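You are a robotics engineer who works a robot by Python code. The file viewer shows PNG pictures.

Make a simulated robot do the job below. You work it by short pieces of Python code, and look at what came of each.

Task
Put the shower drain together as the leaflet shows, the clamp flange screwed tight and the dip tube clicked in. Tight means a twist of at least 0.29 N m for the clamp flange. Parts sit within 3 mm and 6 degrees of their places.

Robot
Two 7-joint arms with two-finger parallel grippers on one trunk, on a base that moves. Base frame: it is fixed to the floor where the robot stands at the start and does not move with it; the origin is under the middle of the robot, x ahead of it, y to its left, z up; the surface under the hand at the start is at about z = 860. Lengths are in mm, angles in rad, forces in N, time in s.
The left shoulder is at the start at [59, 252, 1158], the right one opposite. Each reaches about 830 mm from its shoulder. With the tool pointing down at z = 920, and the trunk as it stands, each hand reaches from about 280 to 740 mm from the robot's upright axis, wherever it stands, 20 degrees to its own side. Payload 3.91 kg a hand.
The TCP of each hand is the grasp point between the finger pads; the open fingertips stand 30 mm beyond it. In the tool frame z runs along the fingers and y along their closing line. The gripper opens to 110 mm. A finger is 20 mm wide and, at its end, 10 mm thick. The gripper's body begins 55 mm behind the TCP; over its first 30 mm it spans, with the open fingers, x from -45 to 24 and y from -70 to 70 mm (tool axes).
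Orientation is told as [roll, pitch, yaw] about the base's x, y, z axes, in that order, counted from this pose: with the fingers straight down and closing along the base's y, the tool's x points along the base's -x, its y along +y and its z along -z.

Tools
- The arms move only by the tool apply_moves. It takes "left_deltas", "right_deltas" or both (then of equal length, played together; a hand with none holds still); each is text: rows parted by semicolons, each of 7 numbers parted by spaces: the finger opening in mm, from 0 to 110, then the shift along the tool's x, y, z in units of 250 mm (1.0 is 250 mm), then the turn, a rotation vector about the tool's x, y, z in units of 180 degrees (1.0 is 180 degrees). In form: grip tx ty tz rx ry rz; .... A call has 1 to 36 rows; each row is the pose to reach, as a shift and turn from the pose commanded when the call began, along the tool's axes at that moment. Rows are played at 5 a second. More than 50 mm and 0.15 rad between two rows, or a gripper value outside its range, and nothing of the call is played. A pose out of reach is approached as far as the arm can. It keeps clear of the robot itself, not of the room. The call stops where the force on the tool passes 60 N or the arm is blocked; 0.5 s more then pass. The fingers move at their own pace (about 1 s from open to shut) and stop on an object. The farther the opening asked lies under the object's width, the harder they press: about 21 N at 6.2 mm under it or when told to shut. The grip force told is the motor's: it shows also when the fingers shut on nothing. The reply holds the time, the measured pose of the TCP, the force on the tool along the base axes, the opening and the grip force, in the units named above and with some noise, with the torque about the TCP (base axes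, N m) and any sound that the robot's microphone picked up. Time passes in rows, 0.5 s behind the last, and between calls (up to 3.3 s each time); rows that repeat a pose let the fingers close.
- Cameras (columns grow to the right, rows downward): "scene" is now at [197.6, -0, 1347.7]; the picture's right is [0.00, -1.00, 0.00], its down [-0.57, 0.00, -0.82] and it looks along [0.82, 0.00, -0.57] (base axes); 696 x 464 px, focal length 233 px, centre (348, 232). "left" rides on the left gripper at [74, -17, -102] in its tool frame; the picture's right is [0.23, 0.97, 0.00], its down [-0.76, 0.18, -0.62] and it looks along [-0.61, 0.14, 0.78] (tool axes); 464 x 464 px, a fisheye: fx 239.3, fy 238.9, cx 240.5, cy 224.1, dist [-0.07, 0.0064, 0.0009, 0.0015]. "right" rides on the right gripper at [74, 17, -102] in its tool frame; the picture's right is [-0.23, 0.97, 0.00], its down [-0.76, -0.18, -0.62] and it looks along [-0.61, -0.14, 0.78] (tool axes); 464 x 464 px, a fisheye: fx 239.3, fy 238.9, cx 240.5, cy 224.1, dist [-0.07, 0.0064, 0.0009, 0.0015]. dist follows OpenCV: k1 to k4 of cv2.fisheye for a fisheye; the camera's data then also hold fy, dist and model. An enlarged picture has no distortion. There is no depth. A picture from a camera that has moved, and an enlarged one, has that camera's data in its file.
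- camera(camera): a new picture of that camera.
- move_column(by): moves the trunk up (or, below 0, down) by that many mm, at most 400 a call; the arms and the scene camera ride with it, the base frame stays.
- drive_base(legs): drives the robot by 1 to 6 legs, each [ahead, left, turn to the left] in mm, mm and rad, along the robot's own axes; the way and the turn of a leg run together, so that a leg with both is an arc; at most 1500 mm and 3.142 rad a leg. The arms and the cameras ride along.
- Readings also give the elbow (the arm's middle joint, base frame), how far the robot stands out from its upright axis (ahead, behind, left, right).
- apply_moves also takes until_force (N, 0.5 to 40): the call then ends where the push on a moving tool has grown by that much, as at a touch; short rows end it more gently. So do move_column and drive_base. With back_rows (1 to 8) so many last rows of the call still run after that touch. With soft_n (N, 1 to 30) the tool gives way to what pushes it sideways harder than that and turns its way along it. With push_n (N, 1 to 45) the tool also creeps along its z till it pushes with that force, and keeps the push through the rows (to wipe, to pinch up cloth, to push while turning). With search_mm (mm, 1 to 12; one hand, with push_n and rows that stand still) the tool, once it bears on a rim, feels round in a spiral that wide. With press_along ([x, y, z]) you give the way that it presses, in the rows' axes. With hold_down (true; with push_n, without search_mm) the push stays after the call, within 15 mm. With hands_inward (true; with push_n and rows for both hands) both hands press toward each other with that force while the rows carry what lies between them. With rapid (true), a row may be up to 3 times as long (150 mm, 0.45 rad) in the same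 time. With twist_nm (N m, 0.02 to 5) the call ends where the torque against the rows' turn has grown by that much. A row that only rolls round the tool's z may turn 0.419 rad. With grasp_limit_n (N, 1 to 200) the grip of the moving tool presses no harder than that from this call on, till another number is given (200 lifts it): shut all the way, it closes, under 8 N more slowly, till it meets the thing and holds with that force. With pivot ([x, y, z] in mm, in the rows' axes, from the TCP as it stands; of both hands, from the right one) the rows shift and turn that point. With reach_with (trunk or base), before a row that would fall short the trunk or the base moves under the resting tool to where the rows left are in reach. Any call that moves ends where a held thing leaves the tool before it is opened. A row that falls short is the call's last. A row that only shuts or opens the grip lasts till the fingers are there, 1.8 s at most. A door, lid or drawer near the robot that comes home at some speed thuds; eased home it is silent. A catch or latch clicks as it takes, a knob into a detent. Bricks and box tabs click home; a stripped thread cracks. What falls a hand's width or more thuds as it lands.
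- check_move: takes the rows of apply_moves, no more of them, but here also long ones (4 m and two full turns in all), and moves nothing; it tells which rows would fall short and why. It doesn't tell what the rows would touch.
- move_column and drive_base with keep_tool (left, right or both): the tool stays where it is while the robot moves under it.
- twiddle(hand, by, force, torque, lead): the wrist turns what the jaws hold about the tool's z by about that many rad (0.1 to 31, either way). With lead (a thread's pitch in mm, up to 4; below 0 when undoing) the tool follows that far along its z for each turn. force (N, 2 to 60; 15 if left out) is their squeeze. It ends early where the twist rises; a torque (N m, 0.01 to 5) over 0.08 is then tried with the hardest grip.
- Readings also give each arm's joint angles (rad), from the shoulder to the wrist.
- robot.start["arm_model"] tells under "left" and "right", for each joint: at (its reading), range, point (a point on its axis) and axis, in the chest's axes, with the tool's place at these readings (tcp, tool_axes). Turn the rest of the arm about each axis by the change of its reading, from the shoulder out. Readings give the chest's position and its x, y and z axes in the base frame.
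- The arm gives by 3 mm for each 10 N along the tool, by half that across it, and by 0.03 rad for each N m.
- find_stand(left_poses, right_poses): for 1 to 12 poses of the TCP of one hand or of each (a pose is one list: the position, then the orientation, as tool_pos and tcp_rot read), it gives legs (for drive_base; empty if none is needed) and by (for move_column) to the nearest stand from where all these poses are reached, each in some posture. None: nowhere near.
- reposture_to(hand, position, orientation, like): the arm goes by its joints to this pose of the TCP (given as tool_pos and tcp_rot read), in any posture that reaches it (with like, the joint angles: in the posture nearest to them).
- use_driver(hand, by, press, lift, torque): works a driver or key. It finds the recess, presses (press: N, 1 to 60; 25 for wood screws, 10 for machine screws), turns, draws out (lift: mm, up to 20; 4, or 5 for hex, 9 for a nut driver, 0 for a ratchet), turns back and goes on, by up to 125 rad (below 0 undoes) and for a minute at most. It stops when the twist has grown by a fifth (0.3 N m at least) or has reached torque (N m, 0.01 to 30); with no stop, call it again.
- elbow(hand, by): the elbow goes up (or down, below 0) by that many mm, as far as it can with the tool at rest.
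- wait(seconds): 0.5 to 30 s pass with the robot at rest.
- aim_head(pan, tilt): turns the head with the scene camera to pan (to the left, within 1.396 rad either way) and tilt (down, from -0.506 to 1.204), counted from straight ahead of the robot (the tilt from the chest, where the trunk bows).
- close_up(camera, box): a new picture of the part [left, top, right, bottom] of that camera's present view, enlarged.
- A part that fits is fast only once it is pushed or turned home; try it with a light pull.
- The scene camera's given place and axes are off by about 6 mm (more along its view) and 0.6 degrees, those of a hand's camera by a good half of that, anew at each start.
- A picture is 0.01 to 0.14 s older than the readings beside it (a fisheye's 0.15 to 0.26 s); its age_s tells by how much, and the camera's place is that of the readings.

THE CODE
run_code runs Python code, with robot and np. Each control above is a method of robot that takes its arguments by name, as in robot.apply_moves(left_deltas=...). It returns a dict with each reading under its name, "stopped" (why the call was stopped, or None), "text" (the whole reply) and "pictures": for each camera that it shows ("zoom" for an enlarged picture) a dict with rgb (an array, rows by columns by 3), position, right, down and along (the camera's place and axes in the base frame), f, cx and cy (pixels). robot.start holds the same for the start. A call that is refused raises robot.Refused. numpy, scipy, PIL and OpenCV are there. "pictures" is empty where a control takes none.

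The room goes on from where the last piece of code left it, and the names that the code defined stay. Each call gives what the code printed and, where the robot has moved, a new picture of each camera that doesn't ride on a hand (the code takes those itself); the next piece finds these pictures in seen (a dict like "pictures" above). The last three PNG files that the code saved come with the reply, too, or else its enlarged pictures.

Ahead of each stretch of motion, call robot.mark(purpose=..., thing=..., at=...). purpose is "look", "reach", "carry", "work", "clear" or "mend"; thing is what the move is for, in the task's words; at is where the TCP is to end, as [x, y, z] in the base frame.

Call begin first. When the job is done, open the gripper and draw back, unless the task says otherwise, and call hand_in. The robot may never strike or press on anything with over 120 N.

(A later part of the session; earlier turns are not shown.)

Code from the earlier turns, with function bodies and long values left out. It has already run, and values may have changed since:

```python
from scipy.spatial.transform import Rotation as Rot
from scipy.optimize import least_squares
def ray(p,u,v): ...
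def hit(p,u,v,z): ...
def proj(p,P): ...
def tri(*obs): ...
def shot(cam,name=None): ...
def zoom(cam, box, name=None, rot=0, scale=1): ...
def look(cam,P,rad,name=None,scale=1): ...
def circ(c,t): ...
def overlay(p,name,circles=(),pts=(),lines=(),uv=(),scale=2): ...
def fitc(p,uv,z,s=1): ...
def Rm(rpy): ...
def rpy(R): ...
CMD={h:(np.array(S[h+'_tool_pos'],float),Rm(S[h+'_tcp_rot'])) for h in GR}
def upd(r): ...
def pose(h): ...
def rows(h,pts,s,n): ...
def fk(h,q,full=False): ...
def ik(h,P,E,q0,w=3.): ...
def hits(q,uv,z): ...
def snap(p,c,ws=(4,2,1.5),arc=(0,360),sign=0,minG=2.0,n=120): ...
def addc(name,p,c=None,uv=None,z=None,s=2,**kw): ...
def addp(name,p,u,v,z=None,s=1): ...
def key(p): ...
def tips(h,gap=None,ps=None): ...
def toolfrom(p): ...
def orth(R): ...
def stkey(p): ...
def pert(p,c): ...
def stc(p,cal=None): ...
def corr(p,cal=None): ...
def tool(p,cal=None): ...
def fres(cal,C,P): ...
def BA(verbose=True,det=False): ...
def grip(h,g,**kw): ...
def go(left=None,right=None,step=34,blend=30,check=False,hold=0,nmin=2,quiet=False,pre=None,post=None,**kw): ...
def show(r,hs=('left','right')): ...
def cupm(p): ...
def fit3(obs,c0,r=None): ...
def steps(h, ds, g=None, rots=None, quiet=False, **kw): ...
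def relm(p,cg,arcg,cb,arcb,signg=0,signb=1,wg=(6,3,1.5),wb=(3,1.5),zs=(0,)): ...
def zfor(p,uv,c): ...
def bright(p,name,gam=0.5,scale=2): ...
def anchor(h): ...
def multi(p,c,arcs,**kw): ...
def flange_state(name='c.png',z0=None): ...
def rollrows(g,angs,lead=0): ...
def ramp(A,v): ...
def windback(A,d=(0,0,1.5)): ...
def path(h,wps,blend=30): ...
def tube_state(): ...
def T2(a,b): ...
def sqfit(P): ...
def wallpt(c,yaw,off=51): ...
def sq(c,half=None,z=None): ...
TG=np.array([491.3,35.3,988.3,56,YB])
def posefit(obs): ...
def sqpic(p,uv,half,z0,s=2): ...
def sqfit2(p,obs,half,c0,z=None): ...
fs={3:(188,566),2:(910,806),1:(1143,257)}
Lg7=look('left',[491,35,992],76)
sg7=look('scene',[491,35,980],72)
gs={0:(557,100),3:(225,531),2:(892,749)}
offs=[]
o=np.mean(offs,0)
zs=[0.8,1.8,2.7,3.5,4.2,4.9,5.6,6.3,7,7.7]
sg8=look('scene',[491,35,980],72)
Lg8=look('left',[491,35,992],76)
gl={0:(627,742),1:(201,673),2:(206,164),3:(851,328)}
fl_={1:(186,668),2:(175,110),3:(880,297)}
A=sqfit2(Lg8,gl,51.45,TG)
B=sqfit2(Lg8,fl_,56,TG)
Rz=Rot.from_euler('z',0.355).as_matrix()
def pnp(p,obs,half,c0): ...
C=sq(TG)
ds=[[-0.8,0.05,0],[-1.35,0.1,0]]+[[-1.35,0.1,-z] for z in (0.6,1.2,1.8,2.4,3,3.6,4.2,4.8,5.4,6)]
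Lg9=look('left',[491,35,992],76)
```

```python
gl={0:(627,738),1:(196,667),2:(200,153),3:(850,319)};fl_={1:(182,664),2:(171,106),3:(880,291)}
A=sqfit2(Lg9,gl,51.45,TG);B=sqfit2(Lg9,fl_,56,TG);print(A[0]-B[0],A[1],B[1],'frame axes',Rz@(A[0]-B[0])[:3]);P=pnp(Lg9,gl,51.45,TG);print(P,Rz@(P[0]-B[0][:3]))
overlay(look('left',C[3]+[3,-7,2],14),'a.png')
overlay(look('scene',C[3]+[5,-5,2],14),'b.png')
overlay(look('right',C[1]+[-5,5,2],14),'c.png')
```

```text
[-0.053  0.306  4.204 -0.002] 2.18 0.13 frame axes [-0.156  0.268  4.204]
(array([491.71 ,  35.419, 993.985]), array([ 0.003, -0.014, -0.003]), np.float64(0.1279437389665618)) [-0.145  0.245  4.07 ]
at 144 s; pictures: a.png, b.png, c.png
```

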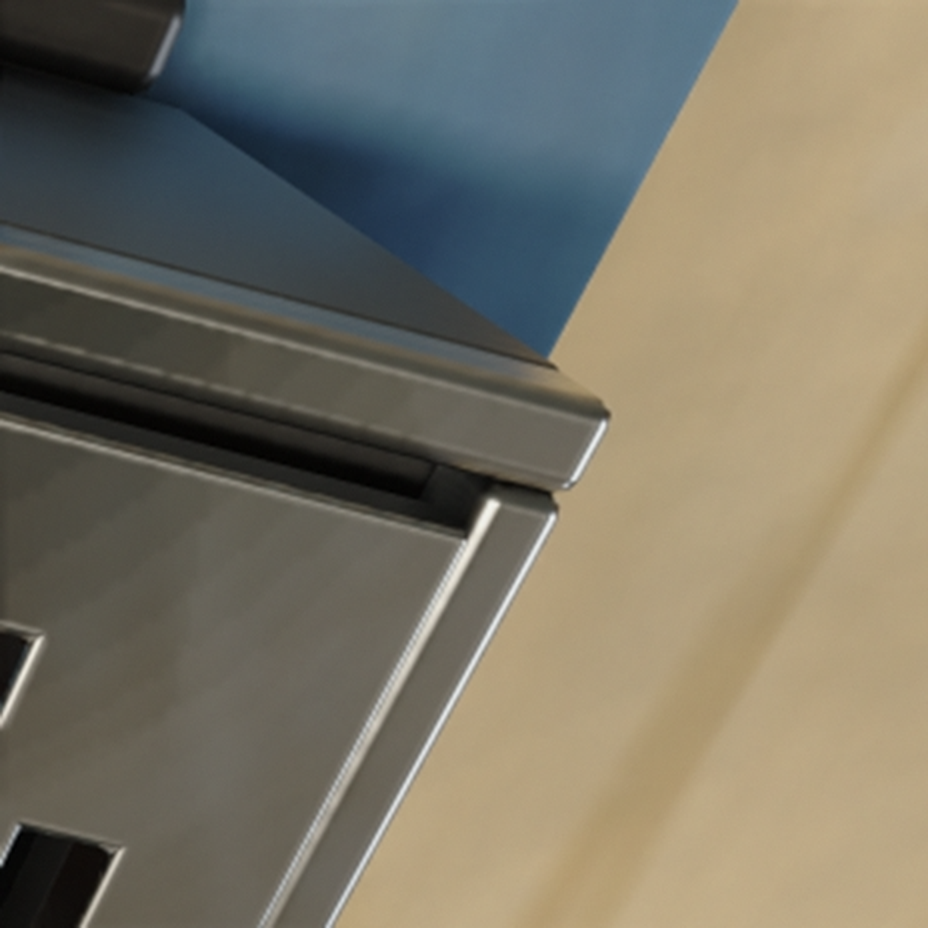

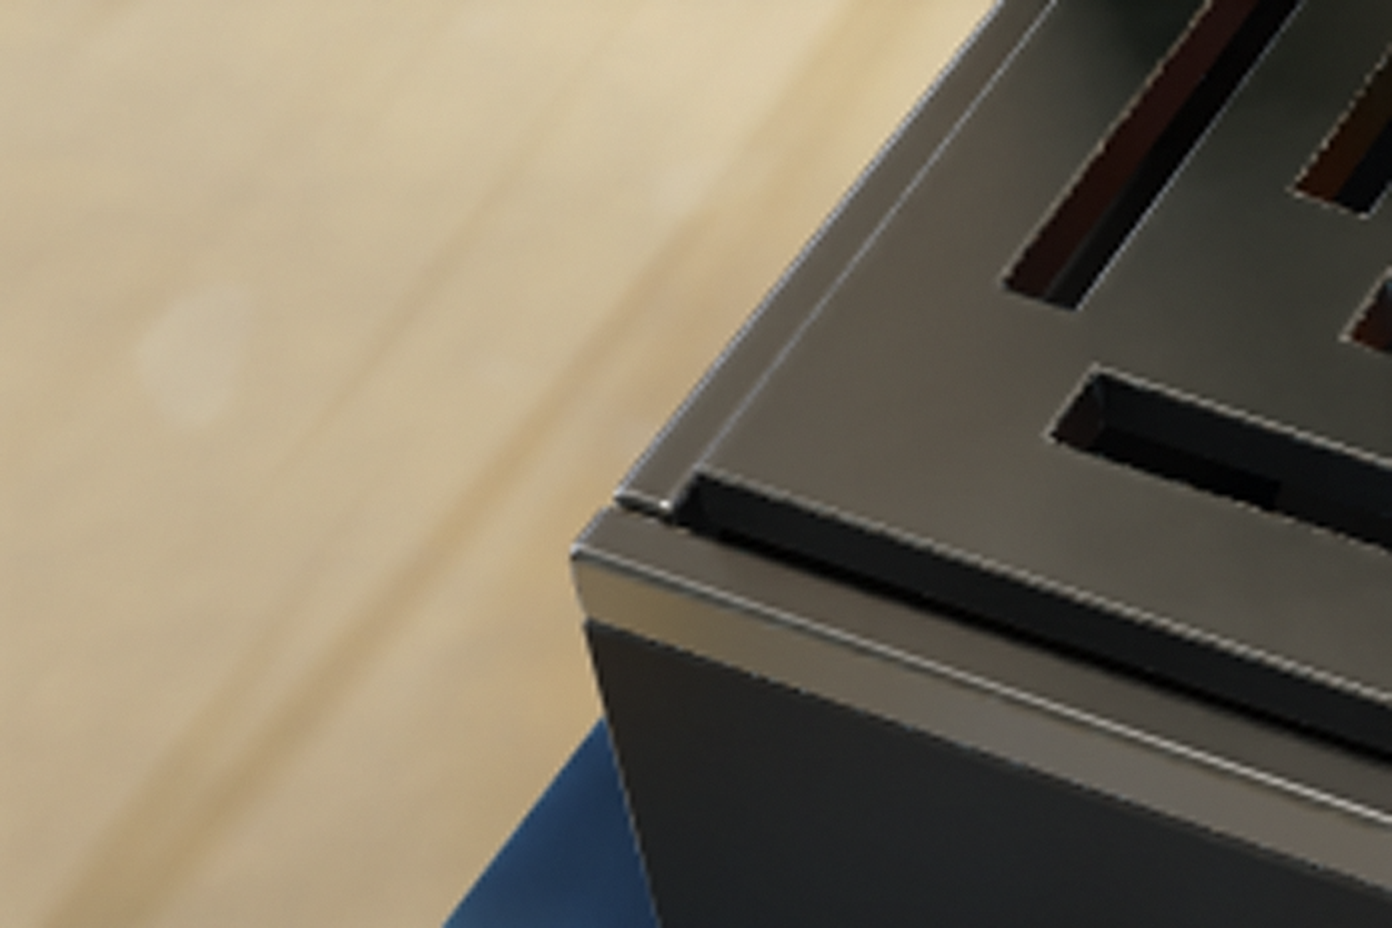

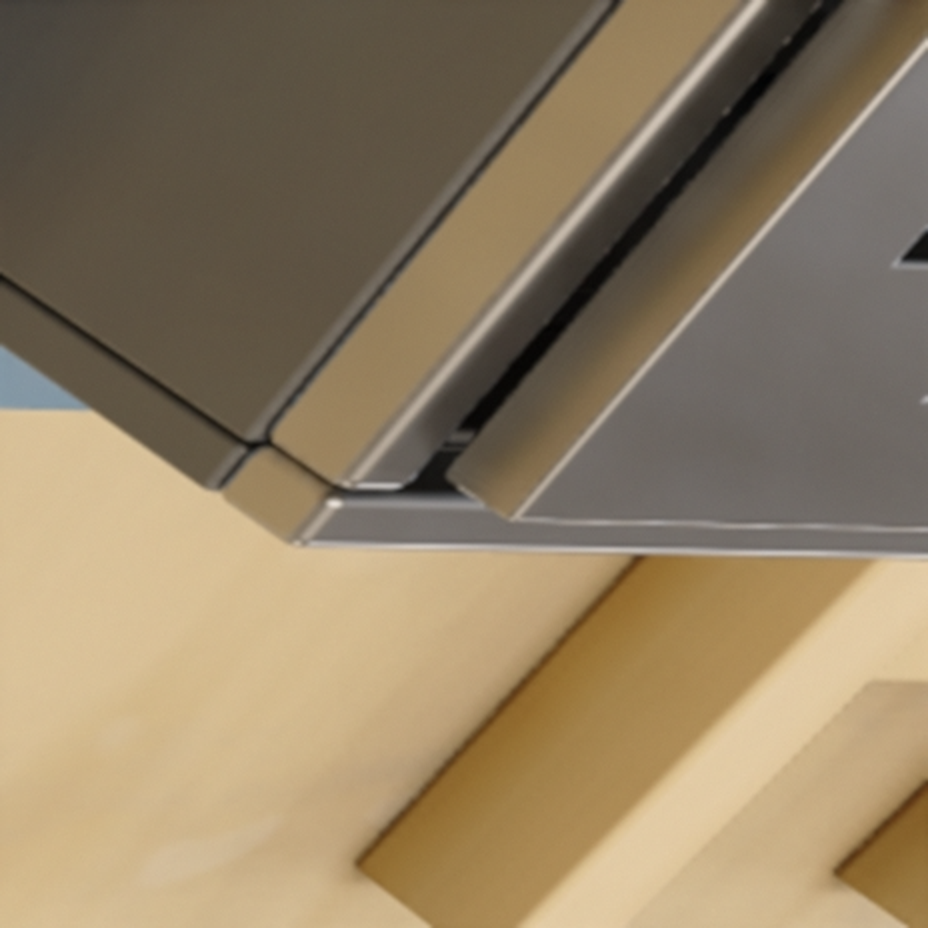

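```python
robot.mark(purpose='clear',thing='grate',at=[470,190,1090])
r=grip('left',109);show(r,('left',))
overlay(look('right',[480,10,990],50),'a.png')
overlay(look('scene',[491,35,980],72),'b.png')
overlay(look('left',[491,35,992],76),'c.png')
```

```text
time: 144.4
left_tool_pos: [490.3, 36.1, 1019.8]
left_tcp_rot: [-0.002, -0.004, -0.359]
left_force: [-0.4, 0.1, 0.6]
left_mean force: [-0.04, -0.33, -1.24]
left_moment: [-0.01, -0.01, 0.03]
left_finger_gap: 108.4
left_grip_force: 0.0
left_joint angles: [2.292, 0.302, -1.442, 1.616, 1.756, -1.74, 0.983]
left joints allow a turn about the tool's z of: [4.014, -2.094]
at 144 s; pictures: scene, a.png, b.png, c.png
```

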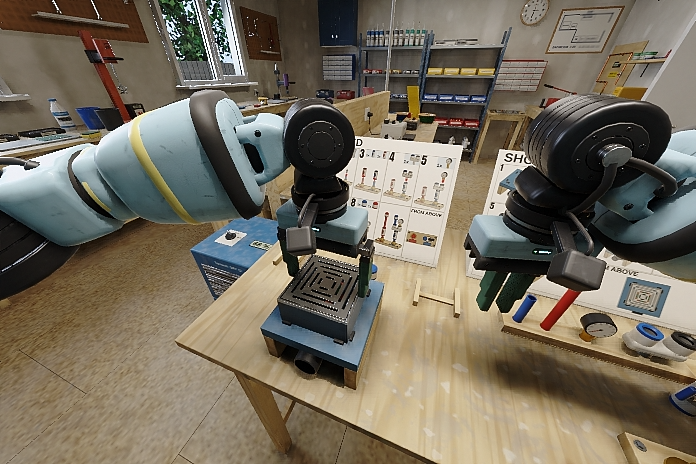

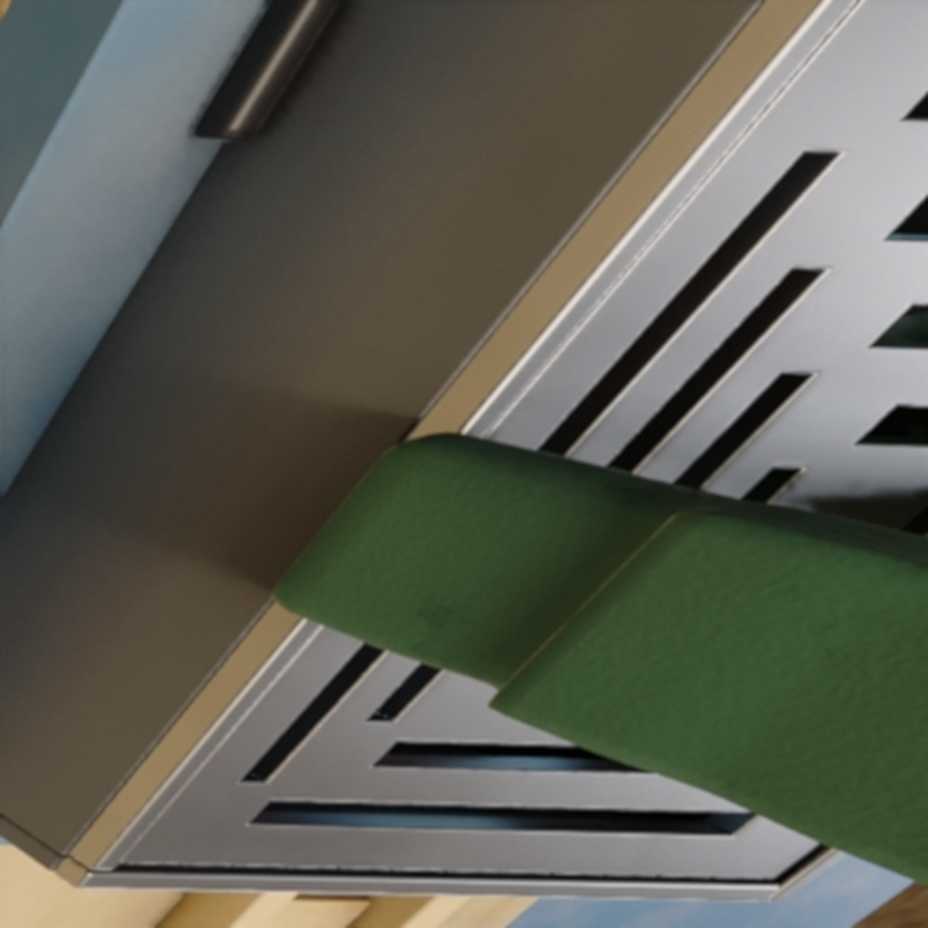

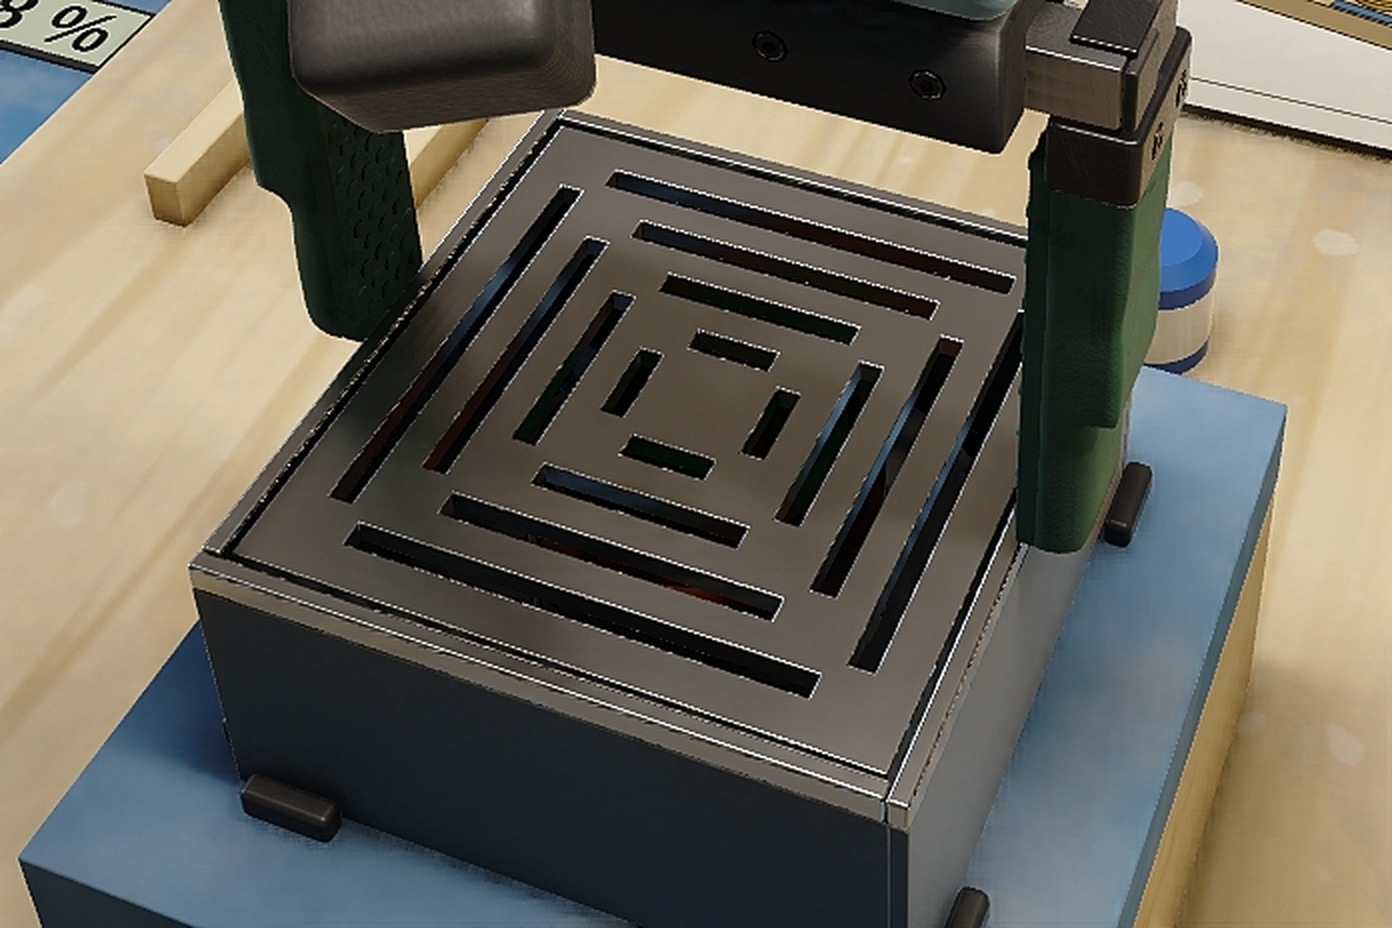

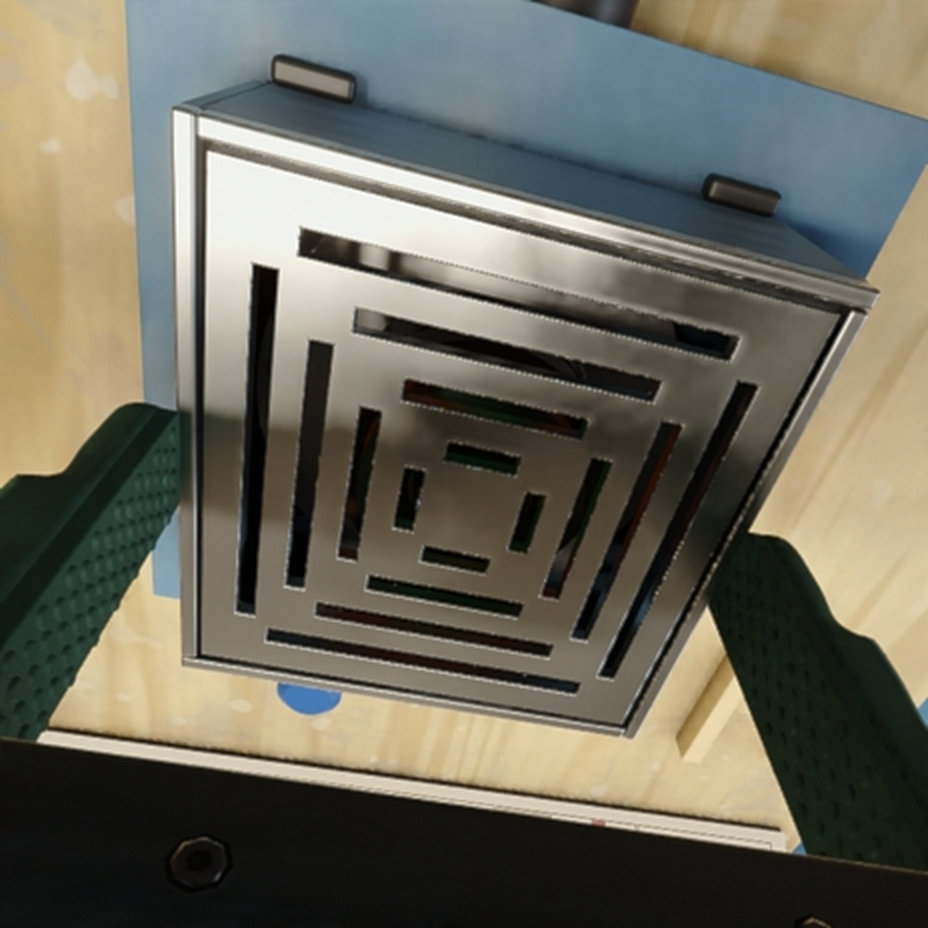

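```python
anchor('left');P0=CMD['left'][0].copy();E0=rpy(CMD['left'][1])
wl=[([P0[0],P0[1],1070],E0,110),([480,200,1085],[0,0,-0.2],110)]
wr=[(CMD['right'][0],rpy(CMD['right'][1]),90)]
c=go(left=wl,right=wr,blend=25,check=True)
r=go(left=wl,right=wr if 'every row' in c['text'] else None,blend=25,step=26)
overlay(look('scene',[491,35,955],100),'a.png')
zoom('scene',[380,230,696,464],'b.png',scale=2)
```

```text
7 rows: every row is in reach
time: 146.6
left_tool_pos: [479.6, 198.4, 1085.9]
left_tcp_rot: [-0.004, 0.0, -0.202]
left_force: [0.0, -0.3, -0.9]
left_moment: [-0.03, 0.01, -0.03]
left_finger_gap: 108.4
left_grip_force: 0.0
left_joint angles: [2.515, 0.728, -1.543, 1.777, 1.943, -1.794, 0.895]
right_tool_pos: [440.5, -200.0, 1029.4]
right_tcp_rot: [0.003, -0.001, -0.099]
right_force: [-0.2, -0.2, 0.4]
right_moment: [-0.04, -0.04, -0.01]
right_finger_gap: 90.4
right_grip_force: 0.0
right_joint angles: [2.035, 0.742, -1.061, 2.014, -1.41, 2.007, -1.745]
left joints allow a turn about the tool's z of: [3.84, -2.269]
right joints allow a turn about the tool's z of: [4.712, -1.222]
at 147 s; pictures: scene, a.png, b.png
```

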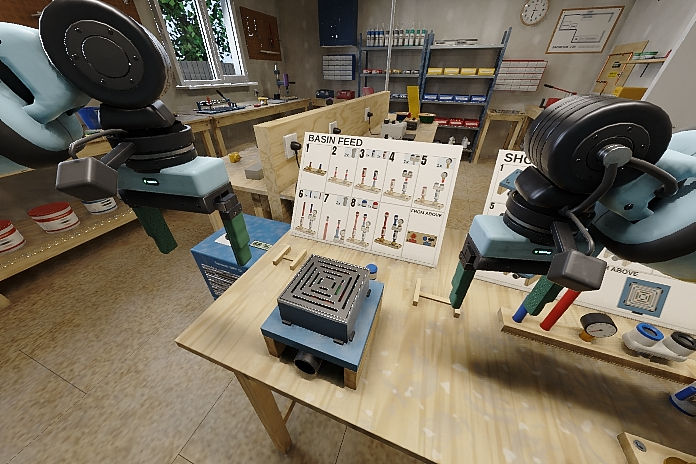

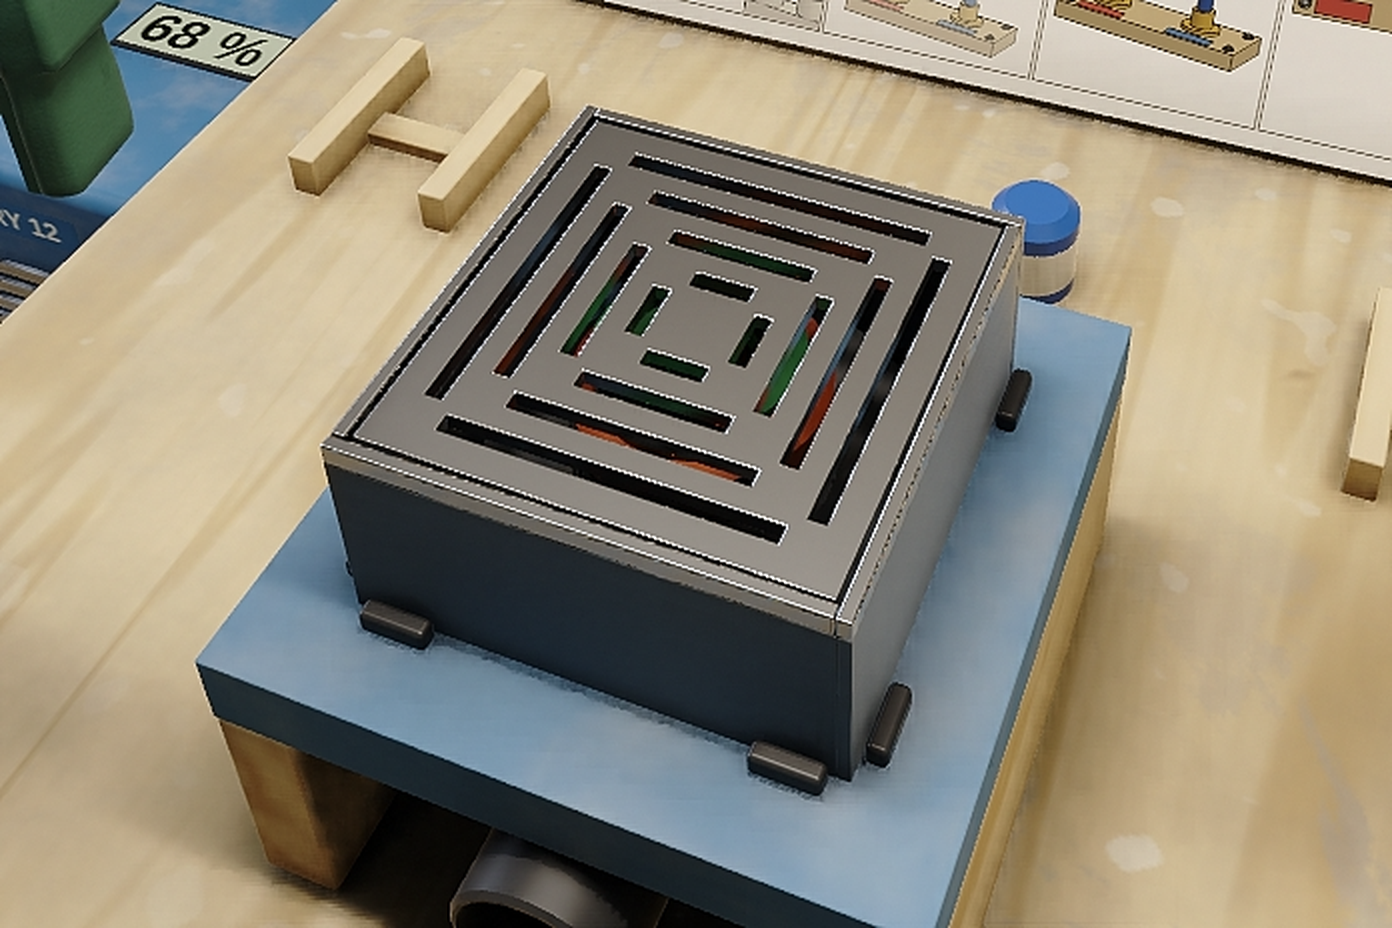

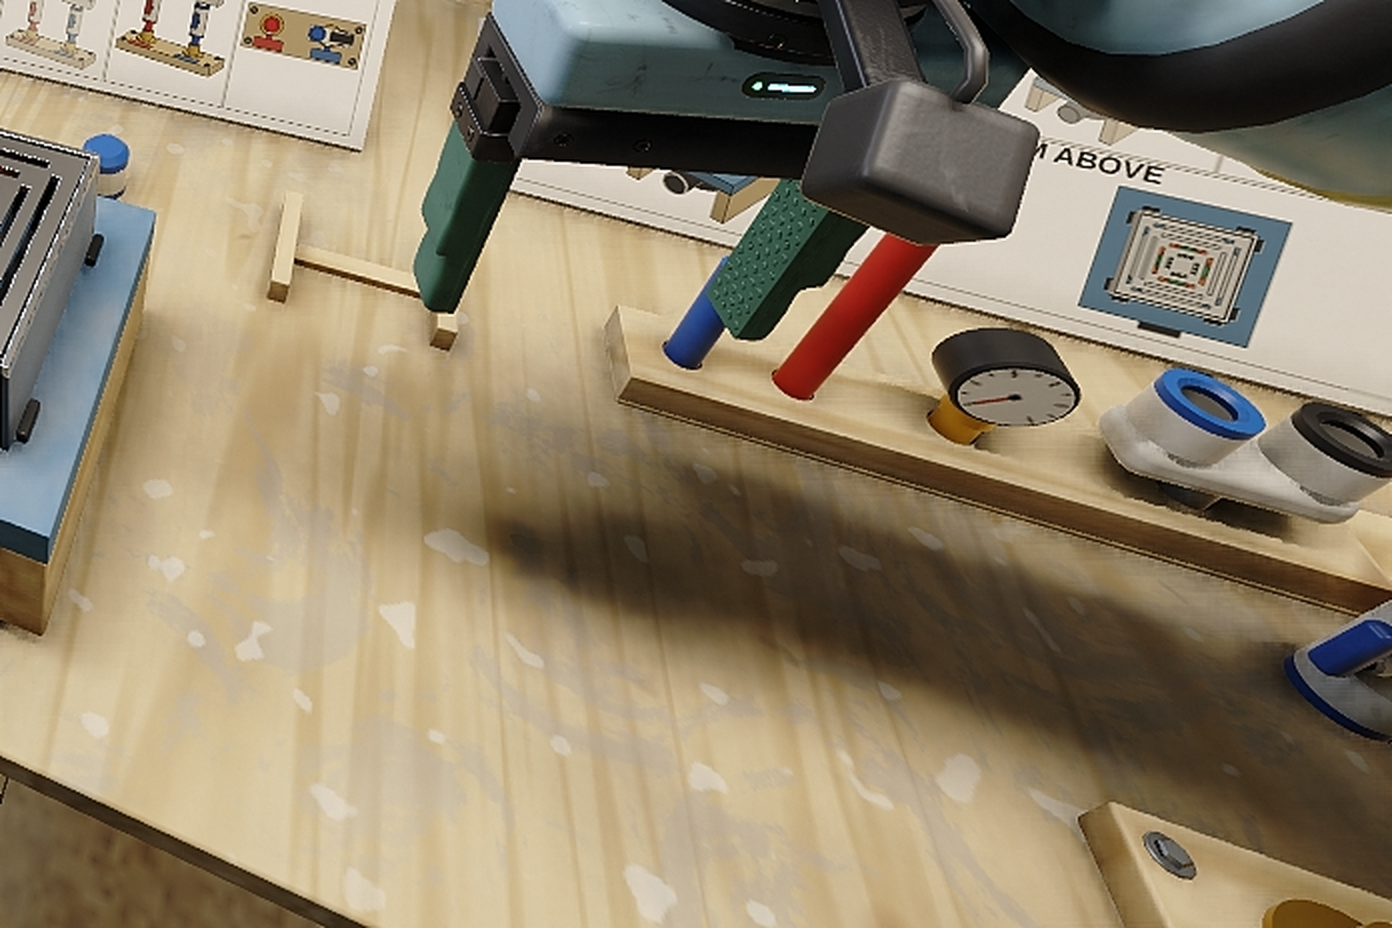

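Request:
hand_in()

```text
Handed in.
```

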